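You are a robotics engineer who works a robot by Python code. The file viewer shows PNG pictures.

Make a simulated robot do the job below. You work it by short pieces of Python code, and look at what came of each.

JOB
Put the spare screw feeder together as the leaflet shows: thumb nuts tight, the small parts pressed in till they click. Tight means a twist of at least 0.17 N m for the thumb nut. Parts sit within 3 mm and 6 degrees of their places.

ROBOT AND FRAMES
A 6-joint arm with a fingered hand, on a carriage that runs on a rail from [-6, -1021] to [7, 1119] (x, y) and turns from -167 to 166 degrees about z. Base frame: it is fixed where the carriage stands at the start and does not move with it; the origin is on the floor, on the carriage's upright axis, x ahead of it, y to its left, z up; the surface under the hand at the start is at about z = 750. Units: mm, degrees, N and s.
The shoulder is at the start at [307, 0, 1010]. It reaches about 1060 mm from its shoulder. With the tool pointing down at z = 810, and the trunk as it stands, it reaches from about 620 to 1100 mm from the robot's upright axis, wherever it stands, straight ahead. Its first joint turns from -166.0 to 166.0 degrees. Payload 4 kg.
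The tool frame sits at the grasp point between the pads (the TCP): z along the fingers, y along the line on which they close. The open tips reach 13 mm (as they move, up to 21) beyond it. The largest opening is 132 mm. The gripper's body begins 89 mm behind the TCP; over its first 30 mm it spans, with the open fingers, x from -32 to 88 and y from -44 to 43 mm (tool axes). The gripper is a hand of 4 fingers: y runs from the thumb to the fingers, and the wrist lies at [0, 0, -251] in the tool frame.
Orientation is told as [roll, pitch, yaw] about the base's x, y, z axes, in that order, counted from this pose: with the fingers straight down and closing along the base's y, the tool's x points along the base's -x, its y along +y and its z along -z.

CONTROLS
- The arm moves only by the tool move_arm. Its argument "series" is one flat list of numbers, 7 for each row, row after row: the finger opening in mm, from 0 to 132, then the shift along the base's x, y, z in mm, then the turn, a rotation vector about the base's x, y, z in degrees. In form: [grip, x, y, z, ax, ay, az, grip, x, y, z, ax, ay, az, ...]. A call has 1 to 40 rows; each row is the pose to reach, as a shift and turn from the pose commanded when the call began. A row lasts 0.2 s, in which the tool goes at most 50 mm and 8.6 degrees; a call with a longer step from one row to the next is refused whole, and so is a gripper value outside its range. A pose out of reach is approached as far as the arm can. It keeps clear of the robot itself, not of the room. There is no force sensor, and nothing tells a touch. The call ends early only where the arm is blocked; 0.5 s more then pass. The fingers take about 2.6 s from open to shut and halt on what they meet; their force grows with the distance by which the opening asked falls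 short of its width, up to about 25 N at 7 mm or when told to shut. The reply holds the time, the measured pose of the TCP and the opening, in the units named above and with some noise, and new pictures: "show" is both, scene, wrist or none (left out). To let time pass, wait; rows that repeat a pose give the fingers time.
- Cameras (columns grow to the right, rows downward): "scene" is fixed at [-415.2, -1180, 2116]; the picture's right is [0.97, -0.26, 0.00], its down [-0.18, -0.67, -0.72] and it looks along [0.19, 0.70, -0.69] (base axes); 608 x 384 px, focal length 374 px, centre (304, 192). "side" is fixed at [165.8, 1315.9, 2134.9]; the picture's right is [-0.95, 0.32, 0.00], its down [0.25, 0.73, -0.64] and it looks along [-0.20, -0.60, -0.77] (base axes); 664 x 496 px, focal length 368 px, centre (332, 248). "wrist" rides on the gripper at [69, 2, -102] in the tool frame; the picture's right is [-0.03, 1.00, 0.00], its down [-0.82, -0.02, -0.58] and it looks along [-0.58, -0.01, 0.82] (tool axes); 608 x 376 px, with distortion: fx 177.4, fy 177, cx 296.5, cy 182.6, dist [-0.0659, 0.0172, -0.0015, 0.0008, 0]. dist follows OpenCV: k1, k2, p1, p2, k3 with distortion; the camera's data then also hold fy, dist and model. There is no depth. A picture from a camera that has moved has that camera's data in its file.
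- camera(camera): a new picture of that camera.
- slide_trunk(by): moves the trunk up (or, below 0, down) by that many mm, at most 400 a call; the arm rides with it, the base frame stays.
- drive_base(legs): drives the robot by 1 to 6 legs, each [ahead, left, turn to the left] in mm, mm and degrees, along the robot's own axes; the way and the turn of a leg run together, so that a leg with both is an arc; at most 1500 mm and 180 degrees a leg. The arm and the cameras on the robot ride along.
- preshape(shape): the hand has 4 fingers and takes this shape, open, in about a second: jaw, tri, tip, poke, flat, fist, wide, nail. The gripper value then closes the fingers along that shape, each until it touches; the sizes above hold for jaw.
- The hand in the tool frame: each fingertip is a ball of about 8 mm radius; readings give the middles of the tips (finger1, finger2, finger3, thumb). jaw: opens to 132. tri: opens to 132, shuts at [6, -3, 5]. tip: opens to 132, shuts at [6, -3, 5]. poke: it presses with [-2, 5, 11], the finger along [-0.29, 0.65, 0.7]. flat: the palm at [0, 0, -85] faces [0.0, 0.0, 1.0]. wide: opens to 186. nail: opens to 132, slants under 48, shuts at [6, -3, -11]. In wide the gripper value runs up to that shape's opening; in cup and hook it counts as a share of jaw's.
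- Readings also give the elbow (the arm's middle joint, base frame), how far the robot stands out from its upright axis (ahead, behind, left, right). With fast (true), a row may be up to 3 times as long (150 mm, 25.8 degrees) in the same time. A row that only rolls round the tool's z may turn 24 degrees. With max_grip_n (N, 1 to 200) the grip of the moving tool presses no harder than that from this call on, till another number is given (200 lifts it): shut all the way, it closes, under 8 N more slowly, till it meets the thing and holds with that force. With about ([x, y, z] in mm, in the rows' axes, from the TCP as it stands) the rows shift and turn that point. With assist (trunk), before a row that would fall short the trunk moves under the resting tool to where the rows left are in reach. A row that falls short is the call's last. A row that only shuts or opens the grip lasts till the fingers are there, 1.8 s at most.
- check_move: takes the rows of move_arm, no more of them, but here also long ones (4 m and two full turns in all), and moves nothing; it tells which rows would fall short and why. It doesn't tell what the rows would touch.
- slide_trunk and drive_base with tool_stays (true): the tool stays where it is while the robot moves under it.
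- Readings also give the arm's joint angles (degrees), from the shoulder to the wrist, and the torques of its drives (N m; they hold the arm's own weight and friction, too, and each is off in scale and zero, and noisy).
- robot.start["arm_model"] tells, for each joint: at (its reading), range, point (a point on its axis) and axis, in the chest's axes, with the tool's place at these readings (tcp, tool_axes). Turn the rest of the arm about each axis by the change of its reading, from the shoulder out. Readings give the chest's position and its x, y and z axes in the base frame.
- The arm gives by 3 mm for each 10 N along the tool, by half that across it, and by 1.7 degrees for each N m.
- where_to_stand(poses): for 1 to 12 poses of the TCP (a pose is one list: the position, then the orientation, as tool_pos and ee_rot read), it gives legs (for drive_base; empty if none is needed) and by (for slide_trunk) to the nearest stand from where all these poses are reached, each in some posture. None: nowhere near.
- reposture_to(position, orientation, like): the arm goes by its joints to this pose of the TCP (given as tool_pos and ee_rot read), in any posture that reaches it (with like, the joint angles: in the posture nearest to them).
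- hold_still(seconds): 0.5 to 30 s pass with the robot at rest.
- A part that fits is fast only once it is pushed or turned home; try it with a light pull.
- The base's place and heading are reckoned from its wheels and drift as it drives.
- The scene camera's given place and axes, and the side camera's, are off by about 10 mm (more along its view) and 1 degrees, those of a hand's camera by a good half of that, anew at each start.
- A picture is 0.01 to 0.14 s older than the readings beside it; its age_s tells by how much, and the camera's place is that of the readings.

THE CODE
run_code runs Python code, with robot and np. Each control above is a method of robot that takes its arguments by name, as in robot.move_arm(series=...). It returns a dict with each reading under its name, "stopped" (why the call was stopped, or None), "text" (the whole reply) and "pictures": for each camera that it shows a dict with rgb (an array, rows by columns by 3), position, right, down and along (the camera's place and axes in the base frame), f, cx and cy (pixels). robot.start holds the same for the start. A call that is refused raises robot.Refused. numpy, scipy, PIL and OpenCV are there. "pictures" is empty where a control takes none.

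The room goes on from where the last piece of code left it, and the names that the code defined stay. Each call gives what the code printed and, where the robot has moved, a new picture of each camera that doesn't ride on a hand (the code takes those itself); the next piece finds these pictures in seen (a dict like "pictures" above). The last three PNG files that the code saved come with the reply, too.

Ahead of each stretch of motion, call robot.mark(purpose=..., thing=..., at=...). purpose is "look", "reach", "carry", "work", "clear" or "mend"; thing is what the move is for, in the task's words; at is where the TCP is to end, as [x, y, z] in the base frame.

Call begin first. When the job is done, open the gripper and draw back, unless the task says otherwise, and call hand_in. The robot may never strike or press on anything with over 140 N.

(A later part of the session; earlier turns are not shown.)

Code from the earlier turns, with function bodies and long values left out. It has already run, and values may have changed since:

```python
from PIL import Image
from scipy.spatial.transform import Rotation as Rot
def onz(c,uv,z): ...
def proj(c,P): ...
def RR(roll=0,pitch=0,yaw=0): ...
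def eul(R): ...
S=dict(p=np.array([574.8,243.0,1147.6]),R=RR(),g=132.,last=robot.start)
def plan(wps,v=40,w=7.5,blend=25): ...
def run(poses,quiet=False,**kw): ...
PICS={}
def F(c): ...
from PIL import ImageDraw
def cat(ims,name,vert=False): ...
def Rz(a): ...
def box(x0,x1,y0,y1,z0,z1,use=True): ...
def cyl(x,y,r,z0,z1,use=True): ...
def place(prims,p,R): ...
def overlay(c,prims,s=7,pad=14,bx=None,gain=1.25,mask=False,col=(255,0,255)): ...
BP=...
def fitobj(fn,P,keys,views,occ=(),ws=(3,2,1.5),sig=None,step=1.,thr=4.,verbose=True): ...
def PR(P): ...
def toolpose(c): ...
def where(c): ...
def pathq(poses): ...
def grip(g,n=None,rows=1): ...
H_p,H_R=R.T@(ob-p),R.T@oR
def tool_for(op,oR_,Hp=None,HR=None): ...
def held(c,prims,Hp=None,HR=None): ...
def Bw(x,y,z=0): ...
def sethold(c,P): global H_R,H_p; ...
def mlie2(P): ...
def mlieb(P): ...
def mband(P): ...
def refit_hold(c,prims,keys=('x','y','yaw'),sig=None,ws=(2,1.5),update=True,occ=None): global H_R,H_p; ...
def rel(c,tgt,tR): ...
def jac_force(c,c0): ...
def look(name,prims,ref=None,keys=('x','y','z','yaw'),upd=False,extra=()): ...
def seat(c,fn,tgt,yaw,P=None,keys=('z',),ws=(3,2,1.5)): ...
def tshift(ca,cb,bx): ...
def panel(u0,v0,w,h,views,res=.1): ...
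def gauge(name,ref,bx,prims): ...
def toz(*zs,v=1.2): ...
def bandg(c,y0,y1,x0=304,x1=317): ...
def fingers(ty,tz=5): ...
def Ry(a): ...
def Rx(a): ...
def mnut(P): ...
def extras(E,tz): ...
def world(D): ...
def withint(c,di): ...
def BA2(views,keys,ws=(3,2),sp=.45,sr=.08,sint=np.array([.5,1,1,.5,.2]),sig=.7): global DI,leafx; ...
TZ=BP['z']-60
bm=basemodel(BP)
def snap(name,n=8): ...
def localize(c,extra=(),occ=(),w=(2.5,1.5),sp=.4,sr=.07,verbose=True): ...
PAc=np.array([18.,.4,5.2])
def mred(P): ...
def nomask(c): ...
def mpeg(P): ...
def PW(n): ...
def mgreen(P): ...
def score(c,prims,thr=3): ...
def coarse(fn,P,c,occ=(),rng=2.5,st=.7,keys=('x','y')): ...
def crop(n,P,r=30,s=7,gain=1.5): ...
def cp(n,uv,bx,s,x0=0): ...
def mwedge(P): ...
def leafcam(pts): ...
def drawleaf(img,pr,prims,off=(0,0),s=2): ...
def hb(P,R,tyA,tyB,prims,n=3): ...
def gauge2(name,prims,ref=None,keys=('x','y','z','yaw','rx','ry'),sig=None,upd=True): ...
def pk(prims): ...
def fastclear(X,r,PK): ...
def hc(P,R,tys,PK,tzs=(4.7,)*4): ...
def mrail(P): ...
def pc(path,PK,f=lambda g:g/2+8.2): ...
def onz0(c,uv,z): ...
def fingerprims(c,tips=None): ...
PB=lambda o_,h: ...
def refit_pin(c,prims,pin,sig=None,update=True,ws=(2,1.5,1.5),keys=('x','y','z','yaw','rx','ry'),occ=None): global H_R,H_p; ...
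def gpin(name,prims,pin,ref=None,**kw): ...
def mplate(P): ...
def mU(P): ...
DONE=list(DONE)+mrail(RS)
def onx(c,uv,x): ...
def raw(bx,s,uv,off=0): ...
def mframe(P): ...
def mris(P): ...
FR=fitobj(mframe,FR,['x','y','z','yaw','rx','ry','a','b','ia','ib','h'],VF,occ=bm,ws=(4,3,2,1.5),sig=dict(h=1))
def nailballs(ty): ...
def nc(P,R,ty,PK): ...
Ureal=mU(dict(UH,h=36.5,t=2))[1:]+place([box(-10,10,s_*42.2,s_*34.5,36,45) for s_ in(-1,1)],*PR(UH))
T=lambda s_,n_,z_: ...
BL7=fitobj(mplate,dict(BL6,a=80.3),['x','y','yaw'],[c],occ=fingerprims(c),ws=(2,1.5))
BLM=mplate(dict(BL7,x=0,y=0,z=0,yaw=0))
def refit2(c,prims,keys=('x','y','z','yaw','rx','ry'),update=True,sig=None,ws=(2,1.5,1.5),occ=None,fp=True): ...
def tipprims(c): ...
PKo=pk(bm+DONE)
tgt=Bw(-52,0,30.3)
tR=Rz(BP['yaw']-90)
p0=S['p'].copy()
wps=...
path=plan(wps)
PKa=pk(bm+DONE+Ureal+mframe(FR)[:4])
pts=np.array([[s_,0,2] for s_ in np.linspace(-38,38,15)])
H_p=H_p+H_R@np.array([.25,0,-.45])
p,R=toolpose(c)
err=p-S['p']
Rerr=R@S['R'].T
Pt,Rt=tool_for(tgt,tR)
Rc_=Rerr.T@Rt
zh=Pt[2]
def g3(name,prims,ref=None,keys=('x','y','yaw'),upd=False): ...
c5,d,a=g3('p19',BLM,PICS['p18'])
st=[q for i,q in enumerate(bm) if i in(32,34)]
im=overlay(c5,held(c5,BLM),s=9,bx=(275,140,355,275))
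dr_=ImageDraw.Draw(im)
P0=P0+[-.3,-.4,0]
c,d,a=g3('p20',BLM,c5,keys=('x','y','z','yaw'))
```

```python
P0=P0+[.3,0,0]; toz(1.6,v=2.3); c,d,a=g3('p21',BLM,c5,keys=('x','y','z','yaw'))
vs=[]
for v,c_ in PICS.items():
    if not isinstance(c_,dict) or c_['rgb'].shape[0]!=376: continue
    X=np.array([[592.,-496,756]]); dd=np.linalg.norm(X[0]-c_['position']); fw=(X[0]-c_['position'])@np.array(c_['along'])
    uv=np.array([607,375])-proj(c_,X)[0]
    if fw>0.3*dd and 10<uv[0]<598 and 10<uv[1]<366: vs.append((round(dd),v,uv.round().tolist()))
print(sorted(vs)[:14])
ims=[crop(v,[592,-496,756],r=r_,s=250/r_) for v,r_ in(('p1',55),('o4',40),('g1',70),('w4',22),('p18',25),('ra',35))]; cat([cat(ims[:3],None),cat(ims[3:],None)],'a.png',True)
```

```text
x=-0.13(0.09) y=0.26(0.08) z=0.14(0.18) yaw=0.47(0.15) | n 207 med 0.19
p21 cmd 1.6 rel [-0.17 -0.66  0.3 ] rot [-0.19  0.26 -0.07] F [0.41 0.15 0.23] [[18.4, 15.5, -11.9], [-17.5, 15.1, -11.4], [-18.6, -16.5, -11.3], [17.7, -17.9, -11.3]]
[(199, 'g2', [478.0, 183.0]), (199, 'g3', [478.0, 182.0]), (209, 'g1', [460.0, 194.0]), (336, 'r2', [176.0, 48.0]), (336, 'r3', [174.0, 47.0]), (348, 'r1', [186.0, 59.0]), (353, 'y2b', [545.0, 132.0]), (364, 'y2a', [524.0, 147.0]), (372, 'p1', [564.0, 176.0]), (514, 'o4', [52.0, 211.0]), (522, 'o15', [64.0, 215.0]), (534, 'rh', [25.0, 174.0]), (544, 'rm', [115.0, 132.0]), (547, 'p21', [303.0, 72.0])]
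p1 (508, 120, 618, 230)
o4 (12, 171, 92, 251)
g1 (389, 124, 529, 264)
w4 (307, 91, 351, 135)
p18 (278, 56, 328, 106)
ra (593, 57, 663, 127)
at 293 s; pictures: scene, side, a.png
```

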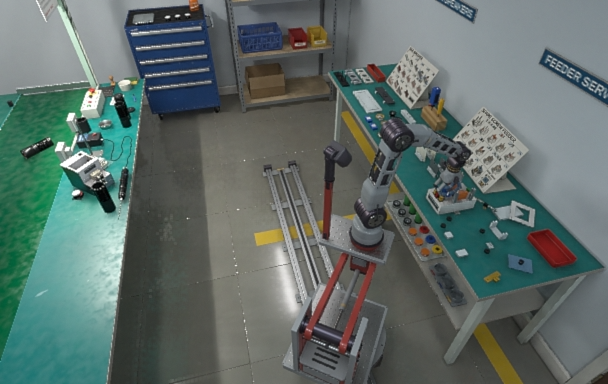

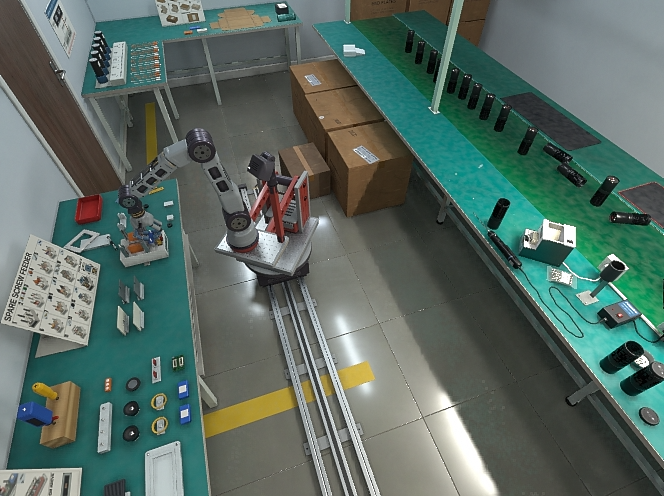

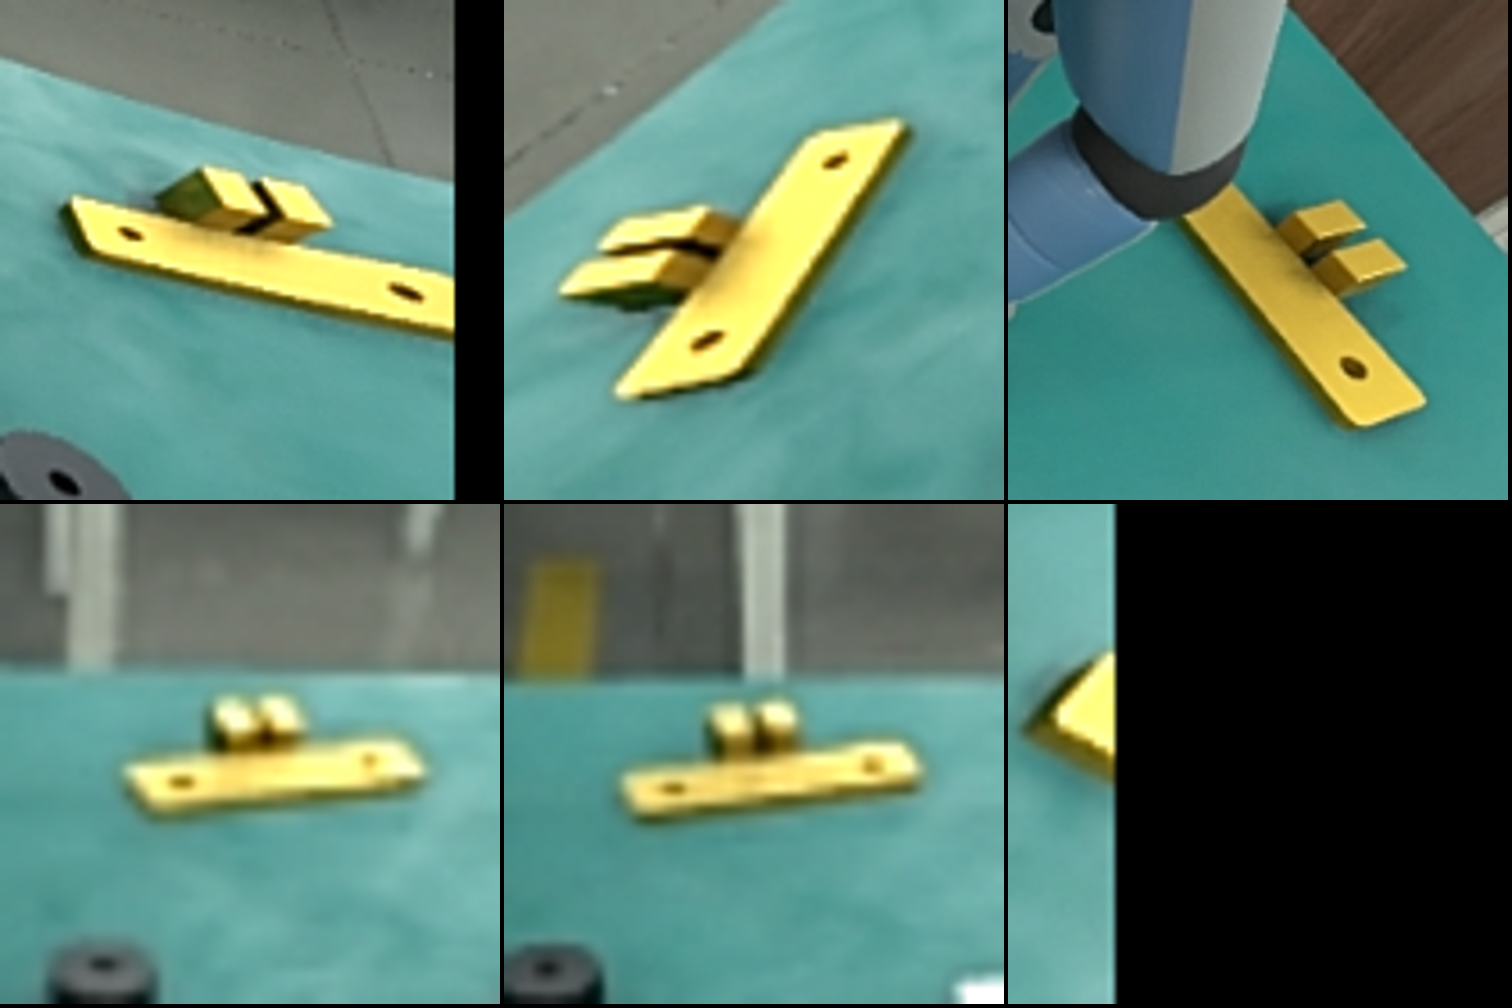

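```python
def myel(P):
    a,b=P['a']/2,P['b']/2; return place([box(-a,a,-b,b,0,P['h'])]+[box(s_*P['g']/2,s_*P['tw']/2,-b-P['tl'],-b+P['t0'],P['tz'],P['th']) for s_ in(-1,1)]+[cyl(s_*P['d']/2,0,P['hr'],P['h']-.01,P['h']+.02) for s_ in(-1,1)],*PR(P))
hA=onz(PICS['p1'],raw((508,120),250/55,(130,233)),TZ+4); hB=onz(PICS['p1'],raw((508,120),250/55,(406,291)),TZ+4); print(hA,hB,np.linalg.norm(hA-hB))
hA2=onz(PICS['o4'],raw((12,171),250/40,(708,341),504),TZ+4); hB2=onz(PICS['o4'],raw((12,171),250/40,(835,161),504),TZ+4); print(hA2,hB2)
ctr=(hA+hB+hA2+hB2)/4; dv=hA+hA2-hB-hB2
YP=dict(x=ctr[0],y=ctr[1],z=TZ,yaw=np.degrees(np.arctan2(dv[1],dv[0])),a=80.3,b=22,h=4,d=56.1,hr=2.9,g=3.4,tw=20,tl=14,t0=0,tz=0,th=12)
VY=['p1','o4','g1','g2','w4','p18','o15','rh','y2a','r1']
YP=fitobj(myel,YP,['x','y','yaw','h','tw','tl','th'],VY,ws=(4,3,2),occ=bm); YP=fitobj(myel,YP,['x','y','yaw','h','tw','tl','th','g','a','b','t0','tz'],VY,ws=(2,1.5),occ=bm,sig=dict(tz=1,t0=1))
cat([overlay(v,myel(YP),s=s_) for v,s_ in(('p1',5),('o4',6),('g1',5))],'a.png')
cat([Image.fromarray(panel(-215,-25,90,70,['L1'],res=.12)),Image.fromarray(panel(135,95,75,65,['L2','L3'],res=.11))],'b.png')
```

```text
[ 616.89 -490.56  753.87] [ 562.07 -504.26  753.87] 56.506253244456445
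[ 615.64 -490.22  753.87] [ 560.76 -503.82  753.87]
x=587.82(0.02) y=-497.64(0.03) yaw=13.54(0.04) h=3.58(0.03) tw=21.98(0.07) tl=17.01(0.09) th=11.09(0.04) | n 2846 med 0.2
x=587.87(0.02) y=-497.65(0.05) yaw=13.48(0.05) h=3.60(0.03) tw=22.05(0.08) tl=17.20(0.11) th=10.84(0.04) g=4.12(0.07) a=80.70(0.07) b=22.45(0.05) t0=-0.49(0.10) tz=-0.60(0.23) | n 2854 med 0.15
at 293 s; pictures: a.png, b.png
```

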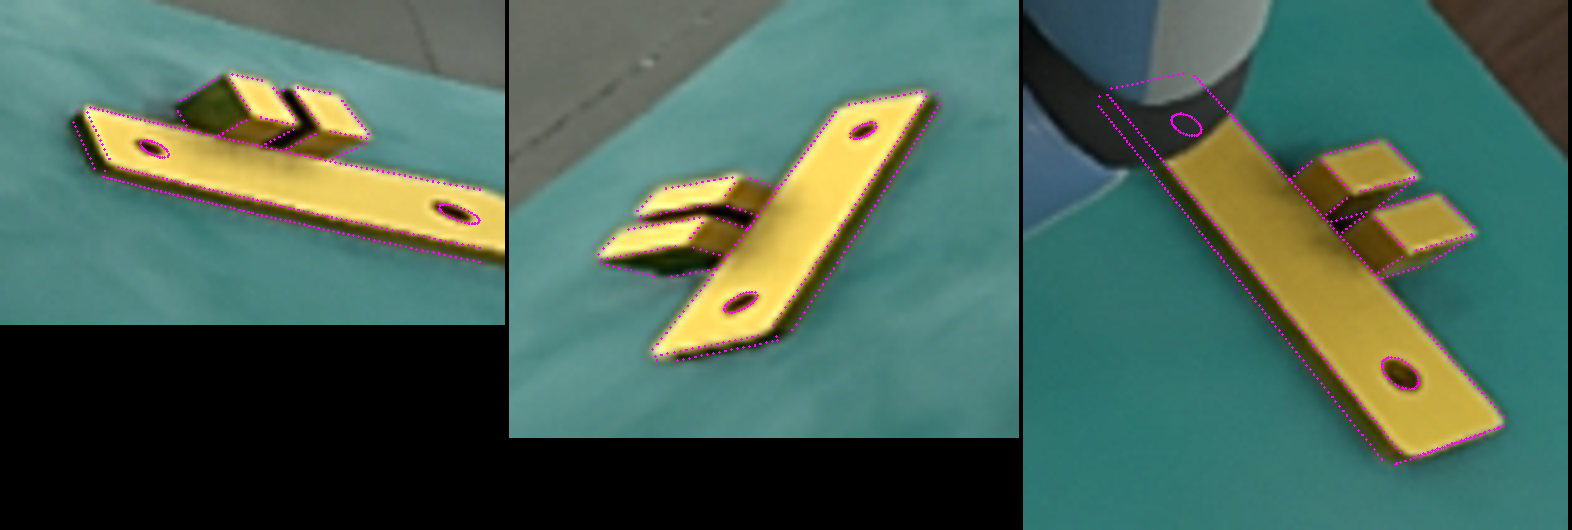

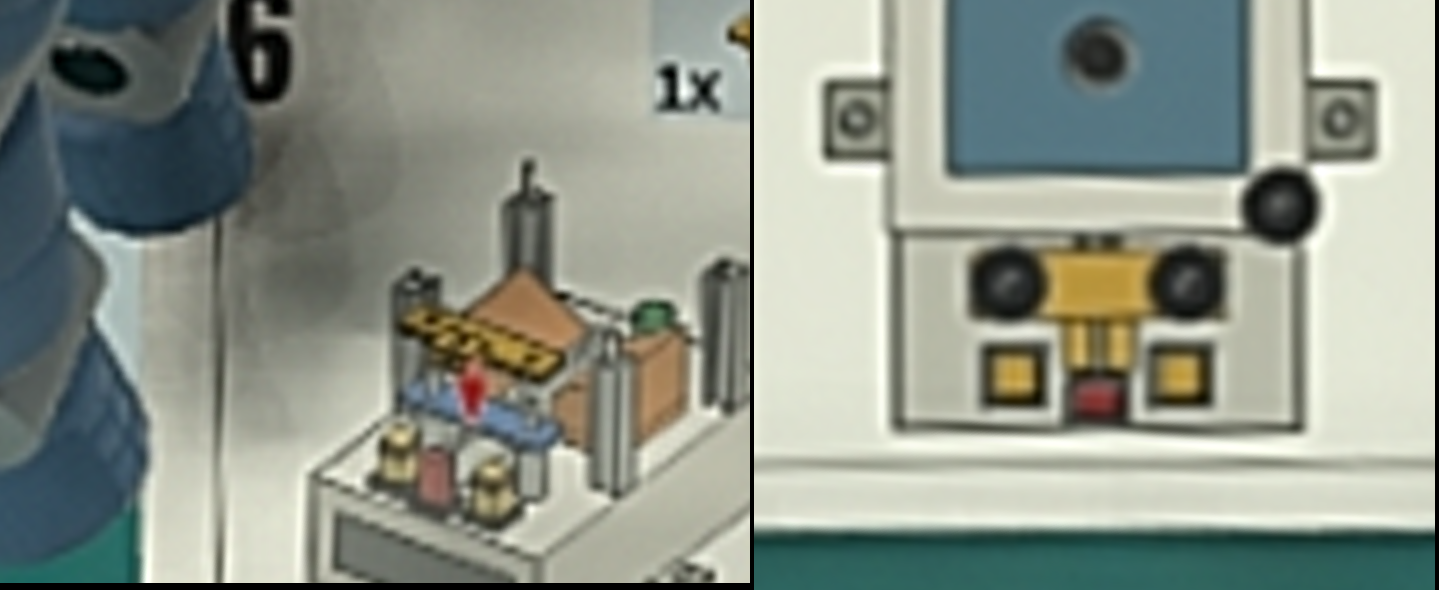

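```python
def pan(u0,v0,w,h,v,res=.1): return Image.fromarray(panel(u0,v0,w,h,[v],res=res))
cat([cat([pan(-195,-5,75,60,'o1',.11),pan(-195,-5,75,60,'o3',.11),pan(-150,-30,45,35,'L1',.07)],None),cat([pan(50,75,80,70,v,.13) for v in('rb','rc','rd')],None)],'a.png',True)
```

```text
at 293 s; pictures: none, as the robot has not moved
```

```python
im=cat([cat([pan(-195,-5,75,60,'o1',.13),pan(-195,-5,75,60,'w1',.13),pan(-150,-30,45,35,'L1',.08)],None),cat([pan(50,75,80,70,v,.14) for v in('rb','rc','rd')],None)],None,True); im.save('c.png'); print(im.size)
```

```text
(1726, 968)
at 293 s; pictures: c.png
```

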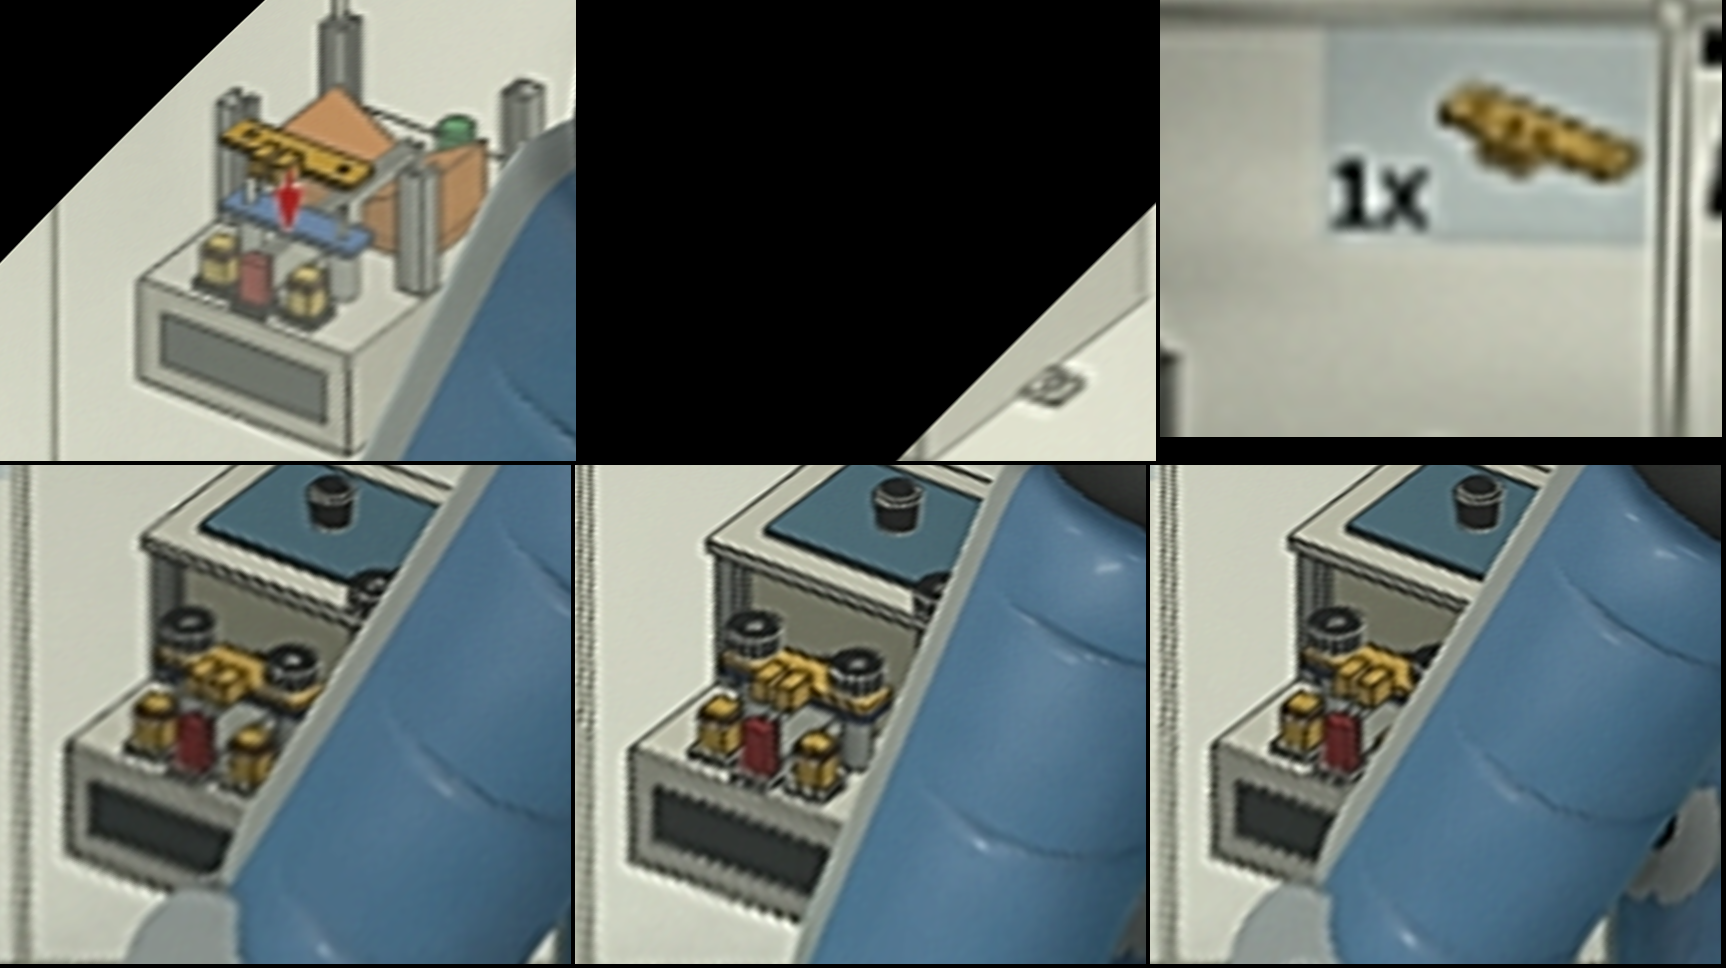

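```python
p0=S['p'].copy(); robot.mark(purpose='clear',thing='blue plate',at=(p0+[-20,0,85]).tolist())
grip(29)
run(plan([(p0+[0,0,10],None,29,5),(p0+[0,0,32],None,29,11)]),quiet=True)
c=snap('p22'); BS=dict(BL7,x=tgt[0],y=tgt[1],z=tgt[2],yaw=BP['yaw']-90); localize(c,occ=mplate(BS)+fingerprims(c)); BS=fitobj(mplate,BS,['x','y','z','yaw'],[c],occ=bm+DONE+tipprims(c),ws=(2,1.5)); print(Rz(.29)@(PR(BS)[0]-Bw(0,0,0)))
ima=overlay(c,mplate(BS)+bm+tipprims(c),s=4,bx=(220,120,400,320))
run(plan([(p0+[-12,-5,70],None,40,19),(p0+[-22,-40,100],RR(0,0,-88),60,24)]),quiet=True)
op,oR=PR(YP); Rg=RR(0,-2,YP['yaw']-90); Pg=op+oR@[0,-20,8.4]-Rg@PAc
robot.mark(purpose='reach',thing='yellow plate',at=Pg.tolist())
r=robot.preshape(shape='tip'); S['g']=132; S['last']=r
path=plan([([580,-380,905],RR(0,-1,-80),50,38),(Pg+[0,12,85],Rg,36,26),(Pg+[0,0,58],Rg,36,14),(Pg+[0,0,42],Rg,36,8)]); print(len(path),pathq(path)[-1].round(1))
run(path); c=snap('q1'); p,R=toolpose(c); where(c)
YQ=fitobj(myel,YP,['x','y','yaw'],[c],occ=tipprims(c)); cat([ima,overlay(c,myel(YQ),s=2,bx=(0,0,608,376))],'a.png')
```

```text
t 294.3 pos [593.9, -51.6, 839.1] rot [-0.2, -0.4, -91.3] grip 29.0 | cmd [595.04 -52.89 839.59] [  0.2   -0.62 -91.07] | q [49.6, 3.1, 0.0, 118.4, -0.4, 58.8, 4.2] stopped: None
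tips [[18.1, 22.6, -10.8], [-17.5, 22.3, -10.9], [-17.9, -22.6, -10.5], [18.0, -21.7, -10.6]]
loc e [ 0.22 -0.14 -0.6  -0.06 -0.02  0.08] n 1490 med 0.2
x=593.71(0.03) y=-45.07(0.09) z=839.49(0.22) yaw=-90.33(0.08) | n 301 med 0.11
[-52.36  -0.9   29.61]
18 [101.   30.5  83.8  -1.   63.9 -61.7   0. ]
t 302.1 pos [594.8, -533.3, 805.6] rot [0.0, -1.7, -76.4] grip 37.3 | cmd [ 596.3  -534.51  806.1 ] [  0.    -2.   -76.52] | q [101.0, 30.6, 0.0, 84.0, -0.9, 64.0, -61.9] stopped: None
tool [ 595.24 -533.56  804.89] [ -0.03  -1.71 -76.37] err [-1.06  0.95 -1.21] [0.28 0.1  0.15]
x=587.41(0.03) y=-495.98(0.02) yaw=13.42(0.05) | n 593 med 0.17
at 302 s; pictures: scene, side, a.png
```

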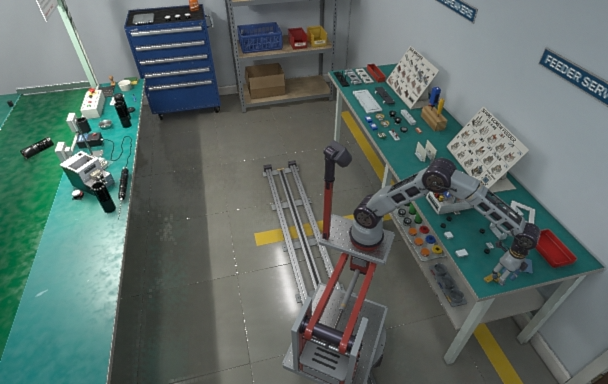

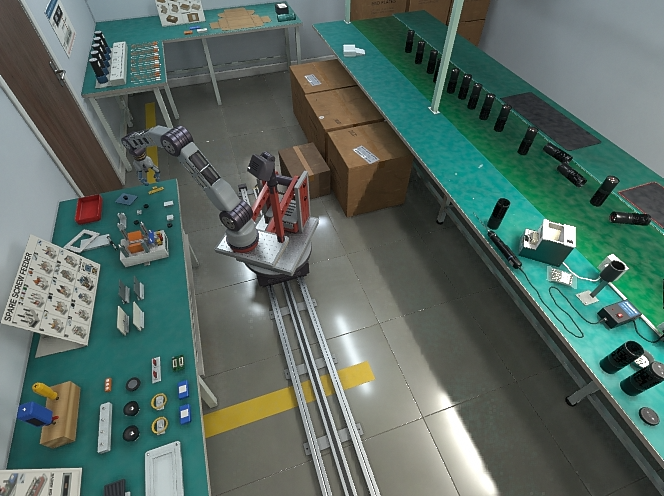

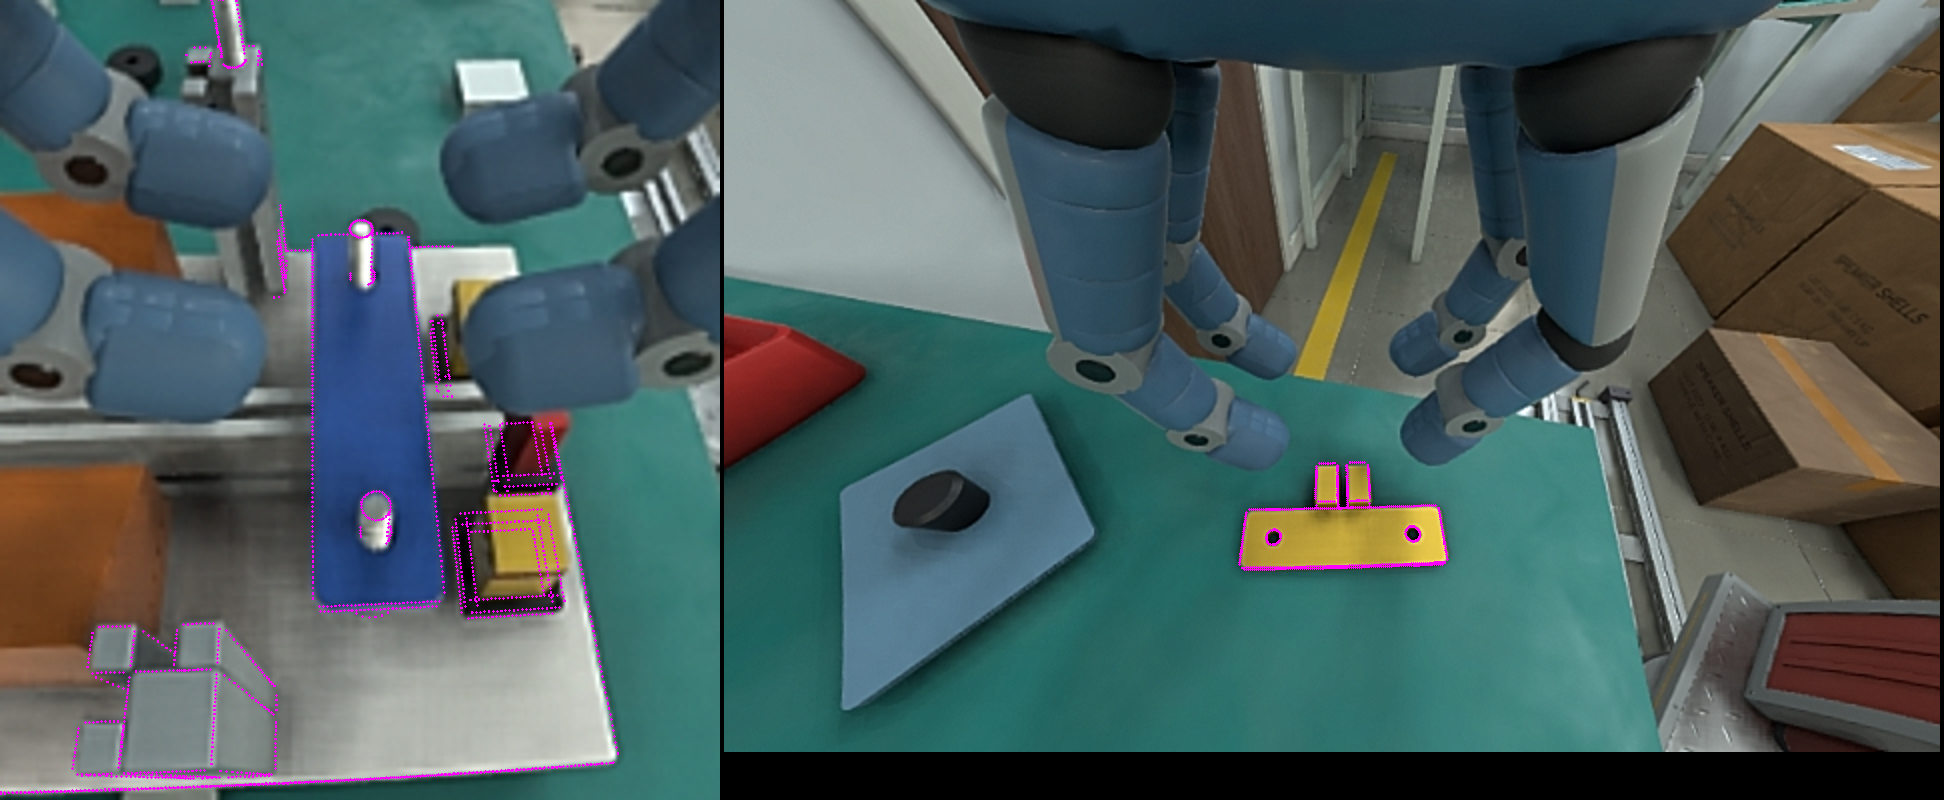

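```python
BS=dict(BS,x=BS['x'],y=Bw(-52,-.5,0)[1],z=Bw(0,0,30.3)[2],h=3.6); DONE=list(DONE)+mplate(BS)[:1]
YQ=fitobj(myel,dict(YQ,tz=0,t0=0),['x','y','yaw','tl','tw','a','b','hr','d','g'],[c],occ=tipprims(c),ws=(1.5,1.5))
err=p-S['p']; Rerr=R@S['R'].T; op,oR=PR(YQ); Rg=RR(0,-2,YQ['yaw']-90); Rc_=Rerr.T@Rg; Pg=op+oR@[0,-20,8.6]-Rg@PAc
run(plan([(Pg-err+[0,0,14],Rc_,36,7),(Pg-err,Rc_,36,3.5)]),quiet=True)
c0=c; c=snap('q2'); p,R=toolpose(c); YR=fitobj(myel,YQ,['x','y','z','yaw'],[c],occ=tipprims(c),sig=dict(z=.7)); op,oR=PR(YR); d=oR.T@(p+R@PAc-op); print('pinch',d,eul(R),c['tips'],jac_force(c,c0))
overlay(c,myel(YR),s=5,bx=(200,150,420,300)).save('a.png')
```

```text
x=587.43(0.03) y=-496.00(0.03) yaw=13.39(0.06) tl=16.29(0.10) tw=22.18(0.12) a=80.80(0.10) b=22.00(0.06) hr=2.87(0.04) d=56.43(0.10) g=4.10(0.08) | n 592 med 0.15
x=587.62(0.02) y=-495.66(0.03) z=750.20(0.07) yaw=13.44(0.05) | n 652 med 0.21
pinch [  0.96 -19.96   8.62] [ -0.19  -2.25 -76.81] [[18.5, 26.0, 4.7], [-17.2, 25.8, 4.7], [-18.0, -25.7, 4.5], [18.2, -26.2, 4.9]] [ 0.94 -0.06 -0.58]
at 304 s; pictures: scene, side, a.png
```

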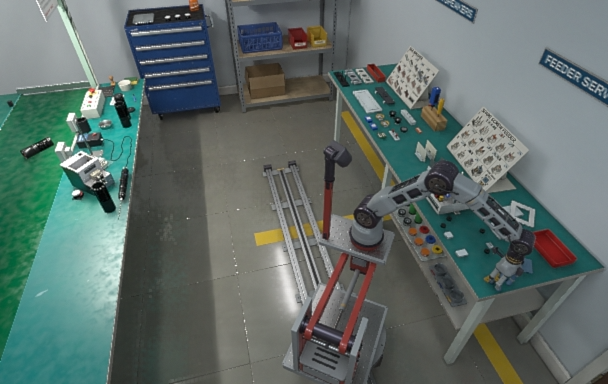

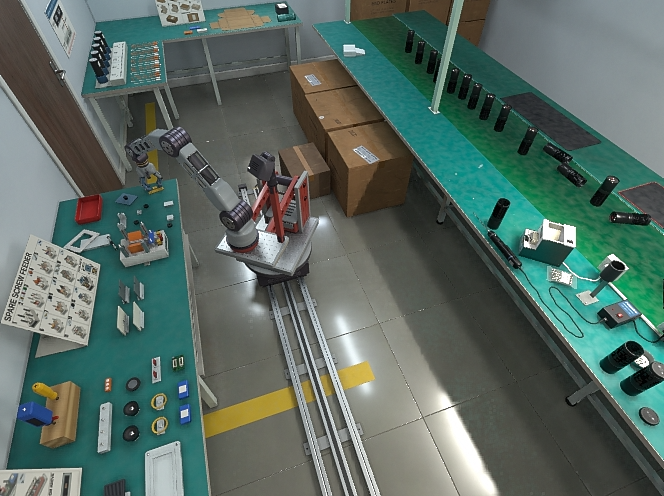

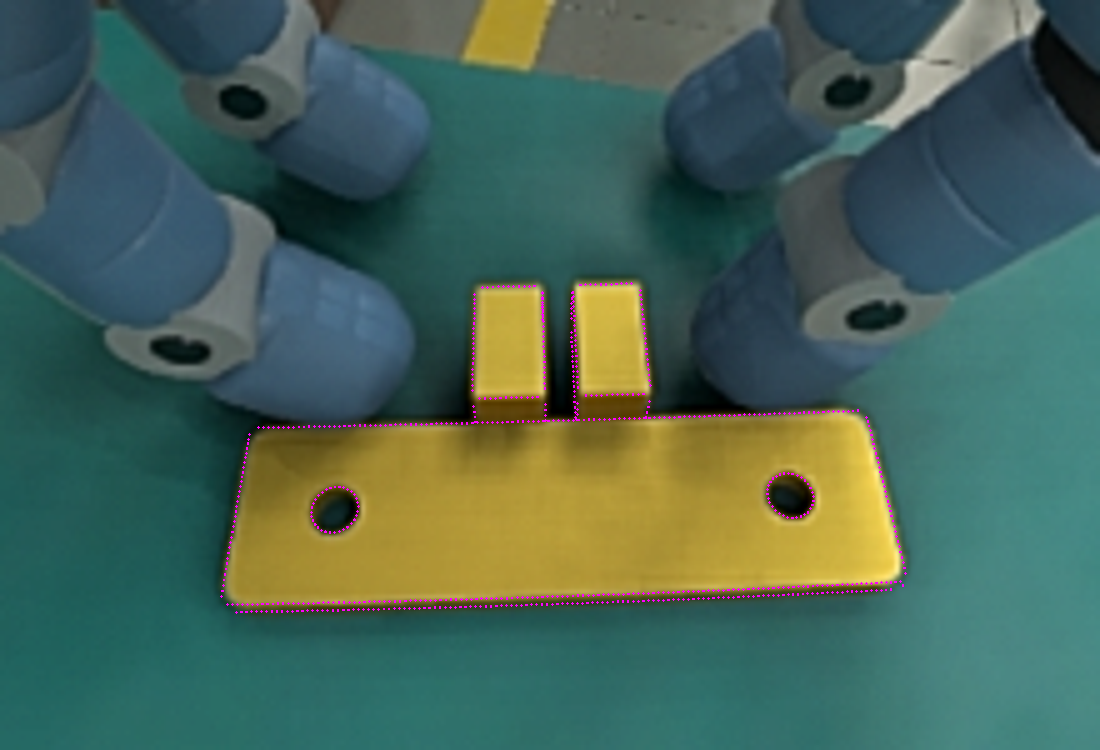

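```python
run([(S['p']+oR@[-.7,0,-1.5],S['R'],36)],quiet=True)
grip(0,14,rows=2)
c=snap('q3'); YS=fitobj(myel,dict(YR,rx=0,ry=0),['x','y','z','yaw','rx'],[c],occ=tipprims(c),sig=dict(z=.7,rx=1)); sethold(c,YS); YM=myel(dict(YS,x=0,y=0,z=0,yaw=0,rx=0,ry=0))
robot.mark(purpose='carry',thing='yellow plate',at=Bw(-90,0,48).tolist())
run(plan([(S['p']+[0,0,18],None,0,5)]))
c=snap('q4'); print(c['tips']); Hp0,HR0=H_p.copy(),H_R.copy(); refit2(c,YM)
overlay(c,held(c,YM),s=5,bx=(200,150,420,300)).save('a.png')
```

```text
t 307.1 pos [594.6, -533.3, 762.9] rot [-0.1, -2.1, -76.8] grip 15.8 | cmd [ 596.18 -533.98  764.01] [  0.03  -2.29 -76.76] | q [100.8, 32.4, 0.0, 87.5, -1.4, 58.4, -60.8] stopped: None
tips [[18.2, 14.8, 4.1], [-17.9, 5.5, 5.1], [-18.3, -5.5, 4.1], [17.1, -18.3, 4.9]]
x=585.82(0.03) y=-496.98(0.04) z=749.88(0.12) yaw=12.58(0.04) rx=-12.91(0.45) | n 546 med 0.17
hold [37.02 -0.84 12.11] [ 10.82  -0.16 -89.42]
t 308.3 pos [595.4, -531.6, 779.6] rot [-0.1, -2.3, -76.7] grip 15.3 | cmd [ 596.18 -533.98  782.01] [  0.03  -2.29 -76.76] | q [100.7, 31.3, 0.0, 86.6, -1.4, 60.2, -60.8] stopped: None
[[18.2, 14.8, 4.1], [-17.9, 5.5, 5.1], [-18.3, -5.5, 4.1], [17.1, -18.3, 4.9]]
x=-0.32(0.02) y=0.27(0.03) z=-1.48(0.11) yaw=0.36(0.04) rx=1.33(0.49) ry=-0.07(0.17) | n 556 med 0.19
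at 308 s; pictures: scene, side, a.png
```

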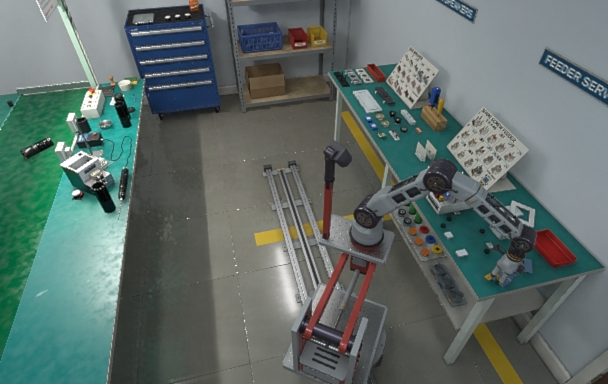

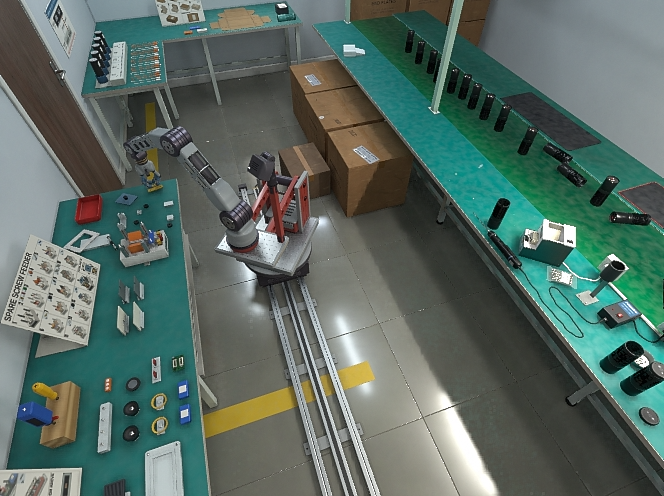

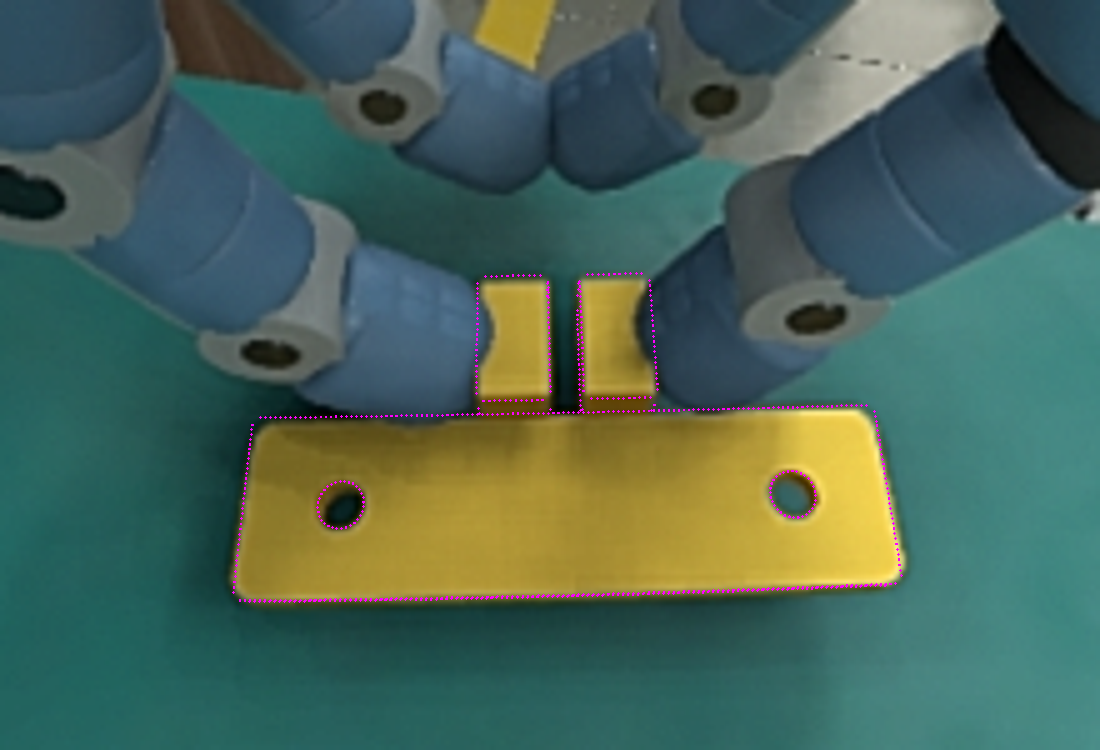

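```python
c2=PICS['q2']; YR2=fitobj(myel,YR,['x','y','yaw','tl','tw','a','b','hr','d','g','th','t0'],['q1','q2'],occ=tipprims(c2),ws=(1.5,1.5),sig=dict(th=.3))
YR2=fitobj(myel,dict(YR2,rx=0,ry=0),['x','y','z','yaw','tl','tw','a','b','hr','d','g','t0'],['q2'],occ=tipprims(c2),ws=(1.2,1.2),sig=dict(z=.01))
YM=myel(dict(YR2,x=0,y=0,z=0,yaw=0,rx=0,ry=0)); ims=[]
for rx0 in(0,-4,-8,-12):
    sethold(c2,YR2); p,R=toolpose(c); op_,oR_=p+R@H_p,R@H_R; pv=oR_.T@(p+R@PAc-op_); dR=Rx(rx0); H_p=H_p+H_R@(np.array([-.8,0,1])+pv-dR@pv); H_R=H_R@dR
    Hs=H_p.copy(); P=refit2(c,YM,sig=dict(z=3,rx=10,ry=3),ws=(1.5,1.2,1.2)); print(rx0,H_p,eul((R@H_R)@np.diag([-1,1,-1])), 'pinch',(R@H_R).T@(R@PAc-R@H_p))
cat([overlay(c2,myel(YR2),s=7,bx=(240,195,390,280)),overlay(c,held(c,YM),s=7,bx=(240,195,390,280))],'a.png',True)
```

```text
x=587.53(0.02) y=-495.73(0.02) yaw=13.42(0.04) tl=16.57(0.24) tw=22.06(0.11) a=80.65(0.08) b=21.98(0.05) hr=2.88(0.03) d=56.37(0.07) g=4.21(0.06) th=10.57(0.40) t0=-0.28(0.18) | n 1186 med 0.22
x=587.62(0.02) y=-495.64(0.02) z=750.20(0.01) yaw=13.45(0.04) tl=16.64(0.08) tw=22.03(0.08) a=80.70(0.07) b=22.02(0.05) hr=2.93(0.03) d=56.46(0.07) g=4.27(0.10) t0=-0.29(0.07) | n 647 med 0.15
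hold [38.3  -0.62 13.04] [ -2.25  -0.2  -90.26]
x=0.26(0.02) y=-1.28(0.04) z=-1.40(0.10) yaw=-0.44(0.07) rx=-11.24(0.50) ry=-0.09(0.18) | n 554 med 0.19
0 [37.03 -1.15 13.49] [-11.31  -0.18  13.07] pinch [  1.66 -20.09   5.21]
hold [38.3  -0.62 13.04] [ -2.25  -0.2  -90.26]
x=0.26(0.02) y=-0.63(0.03) z=-0.08(0.10) yaw=-0.44(0.06) rx=-7.24(0.50) ry=-0.06(0.18) | n 554 med 0.19
-4 [37.03 -1.15 13.49] [-11.31  -0.18  13.07] pinch [  1.66 -20.09   5.21]
hold [38.3  -0.62 13.04] [ -2.25  -0.2  -90.26]
x=0.26(0.02) y=-0.07(0.03) z=1.29(0.11) yaw=-0.45(0.05) rx=-3.24(0.50) ry=-0.03(0.18) | n 554 med 0.19
-8 [37.03 -1.15 13.49] [-11.32  -0.18  13.07] pinch [  1.66 -20.09   5.21]
hold [38.3  -0.62 13.04] [ -2.25  -0.2  -90.26]
x=0.26(0.02) y=0.39(0.03) z=2.70(0.11) yaw=-0.45(0.04) rx=0.75(0.50) ry=0.01(0.18) | n 554 med 0.19
-12 [37.03 -1.15 13.49] [-11.33  -0.18  13.07] pinch [  1.66 -20.09   5.21]
at 308 s; pictures: a.png
```

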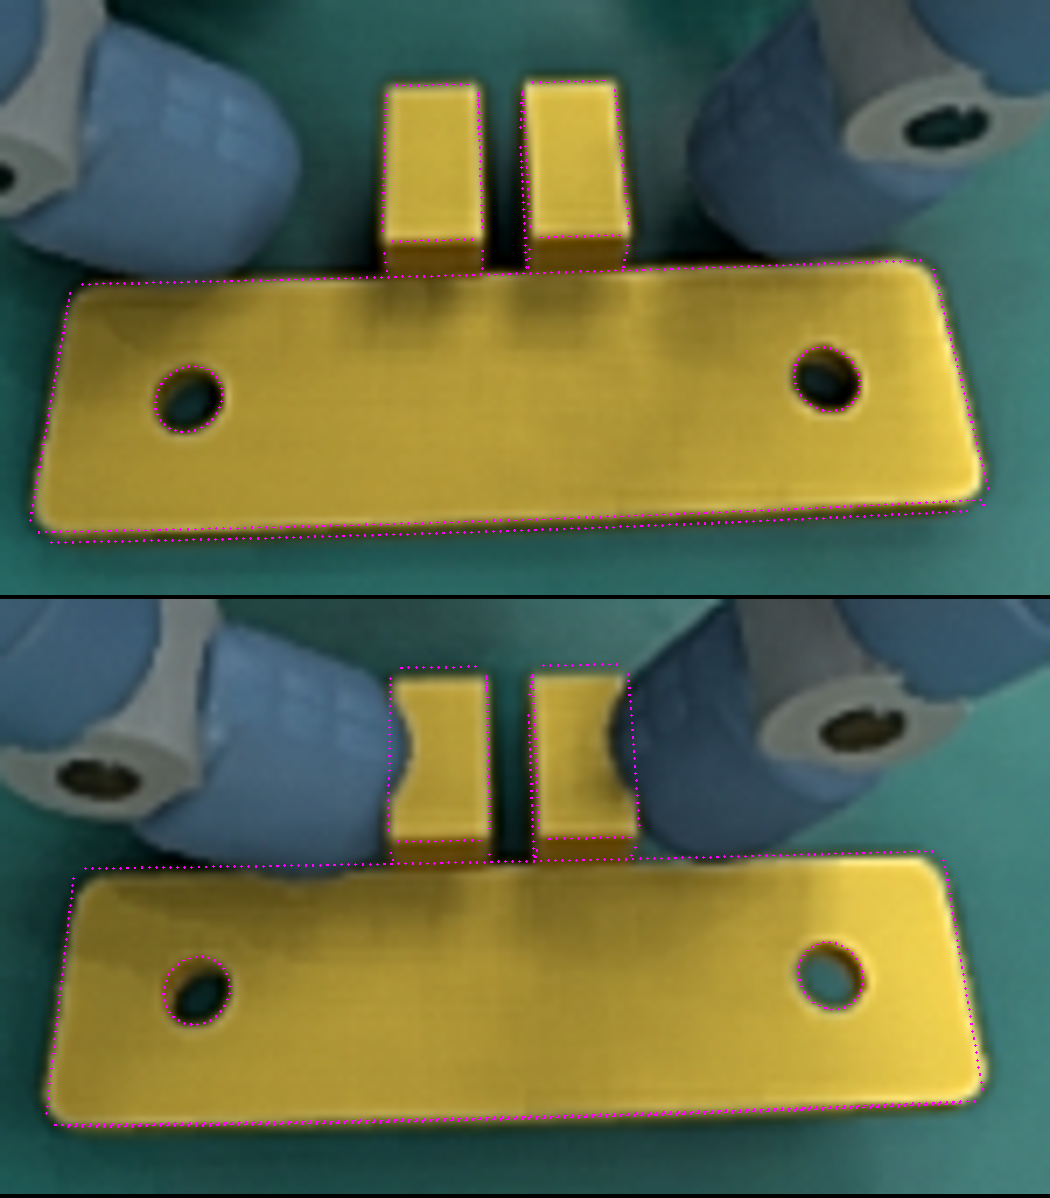

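```python
def myelt(P):
    a,b=P['a']/2,P['b']/2; return place([box(-a,a,-b,b,P['h']-.02,P['h'])]+[box(s_*P['g']/2,s_*P['tw']/2,-b-P['tl'],-b+P['t0'],P['h'],P['th']) for s_ in(-1,1)]+[cyl(s_*P['d']/2,0,P['hr'],P['h']-.01,P['h']+.02) for s_ in(-1,1)],*PR(P))
YMt=myelt(dict(YR2,x=0,y=0,z=0,yaw=0,rx=0,ry=0))
for rx0 in(0,-4,-8):
    sethold(c2,YR2); p,R=toolpose(c); op_,oR_=p+R@H_p,R@H_R; pv=oR_.T@(p+R@PAc-op_); dR=Rx(rx0); H_p=H_p+H_R@(np.array([-.8,0,1])+pv-dR@pv); H_R=H_R@dR
    P=refit2(c,YMt,sig=dict(z=3,rx=10,ry=3),ws=(2.5,2,1.5),fp=False); print(rx0,H_p,eul((R@H_R)@np.diag([-1,1,-1])), 'pinch',(R@H_R).T@(R@PAc-R@H_p))
overlay(c,held(c,YMt),s=7,bx=(240,195,390,280)).save('a.png')
```

```text
hold [38.3  -0.62 13.04] [ -2.25  -0.2  -90.26]
x=0.21(0.02) y=-0.62(0.04) z=-1.36(0.07) yaw=-0.38(0.06) rx=-4.00(0.33) ry=-0.17(0.16) | n 665 med 0.16
0 [37.69 -1.2  13.42] [-4.07 -0.26 13.13] pinch [  1.7  -19.93   7.61]
hold [38.3  -0.62 13.04] [ -2.25  -0.2  -90.26]
x=0.21(0.02) y=0.03(0.04) z=0.01(0.08) yaw=-0.39(0.05) rx=-0.00(0.33) ry=-0.14(0.16) | n 665 med 0.16
-4 [37.69 -1.2  13.42] [-4.08 -0.26 13.13] pinch [  1.7  -19.93   7.61]
hold [38.3  -0.62 13.04] [ -2.25  -0.2  -90.26]
x=0.21(0.02) y=0.58(0.03) z=1.43(0.08) yaw=-0.40(0.04) rx=3.98(0.33) ry=-0.12(0.16) | n 664 med 0.16
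-8 [37.69 -1.2  13.42] [-4.09 -0.26 13.13] pinch [  1.7  -19.93   7.6 ]
at 308 s; pictures: a.png
```

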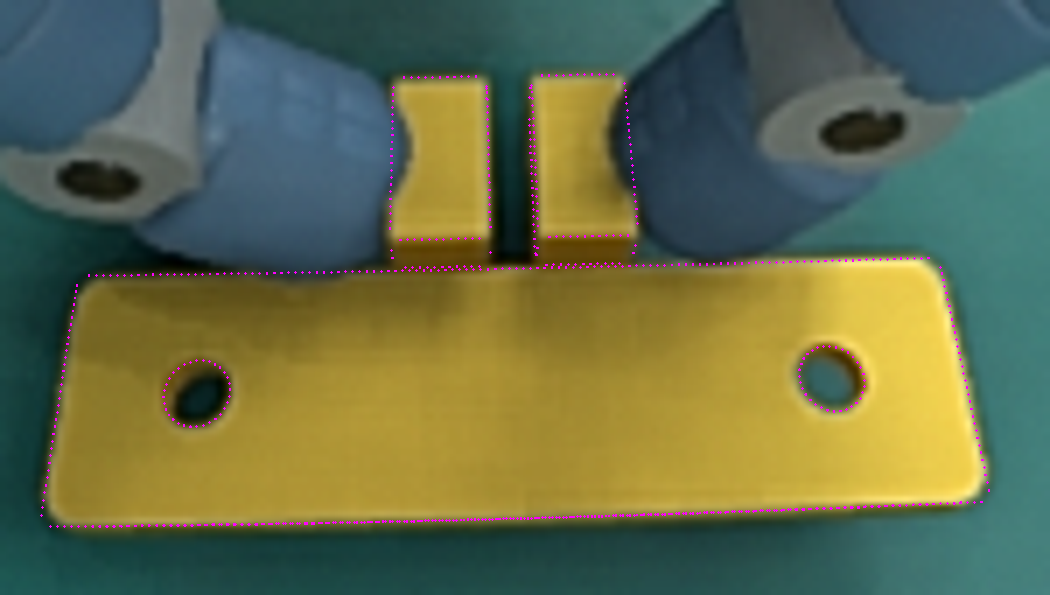

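```python
tgt=Bw(-52,0,33.9); tR=Rz(BP['yaw']-90); Pt,Rt=tool_for(tgt,tR); print(Pt,eul(Rt)); PKo=pk(bm+DONE)
for dz in(0,3,10,20): print(dz,hc(Pt+[0,0,dz],Rt,[17,6,6,17],PKo),hc(Pt+[0,0,dz],Rt,23,PKo))
p0=S['p'].copy()
wps=[(p0+[0,0,25],None,None,12),([590,-470,870],RR(0,-1,-95),None,25),([565,-250,920],RR(0,1,-150),None,30),(Pt+[-3,-25,66],Rt,None,28),(Pt+[0,-1.5,54],Rt,None,10),(Pt+[0,-1.5,32],Rt,None,5.5)]
path=plan(wps); print(len(path),pc(path,PKo,lambda g:17),pathq(path)[-1].round(1))
run(path)
c=snap('q5'); localize(c,occ=held(c,YM)+fingerprims(c)); where(c); print(c['tips']); refit2(c,YMt,fp=False); rel(c,tgt,tR)
overlay(c,held(c,YMt)+bm+DONE+tipprims(c),s=4,bx=(160,110,460,376)).save('a.png')
```

```text
[555.99 -45.34 856.02] [ -0.35   1.77 179.84]
0 (3.7, 45, [18.0, 17.0, 5.0]) (3.6, 45, [18.0, 23.0, 5.0])
3 (5.9, 45, [18.0, 17.0, 5.0]) (5.9, 45, [18.0, 23.0, 5.0])
10 (11.0, 34, [18.0, 23.0, -1.0]) (9.9, 34, [18.0, 23.0, 5.0])
20 (14.7, 34, [18.0, 17.0, 5.0]) (13.0, 34, [18.0, 23.0, 5.0])
27 (21.9, 34, [18.0, 17.0, 5.0]) [ 49.1  -5.8 119.9   0.3  64.1  93.3   0. ]
t 314.0 pos [555.3, -45.4, 886.5] rot [-0.5, 1.8, 179.7] grip 15.3 | cmd [555.99 -46.84 888.02] [ -0.35   1.77 179.84] | q [48.8, -5.6, 0.0, 120.1, 0.4, 63.8, 93.8] stopped: None
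loc e [ 0.07  0.27 -0.28 -0.04  0.02 -0.06] n 1090 med 0.18
tool [555.73 -44.97 886.45] [ -0.44   1.68 179.64] err [-0.26  1.87 -1.57] [ 0.09  0.09 -0.2 ]
[[18.2, 14.8, 4.1], [-17.9, 5.5, 5.1], [-18.3, -5.5, 4.1], [17.1, -18.3, 4.9]]
x=0.07(0.03) y=-0.05(0.05) z=-0.70(0.09) yaw=-0.09(0.06) rx=-5.56(0.54) ry=0.88(0.17) | n 675 med 0.18
part rel target [-0.33  0.19 29.68] rot [ 1.01  5.64 -0.25]
at 314 s; pictures: scene, side, a.png
```

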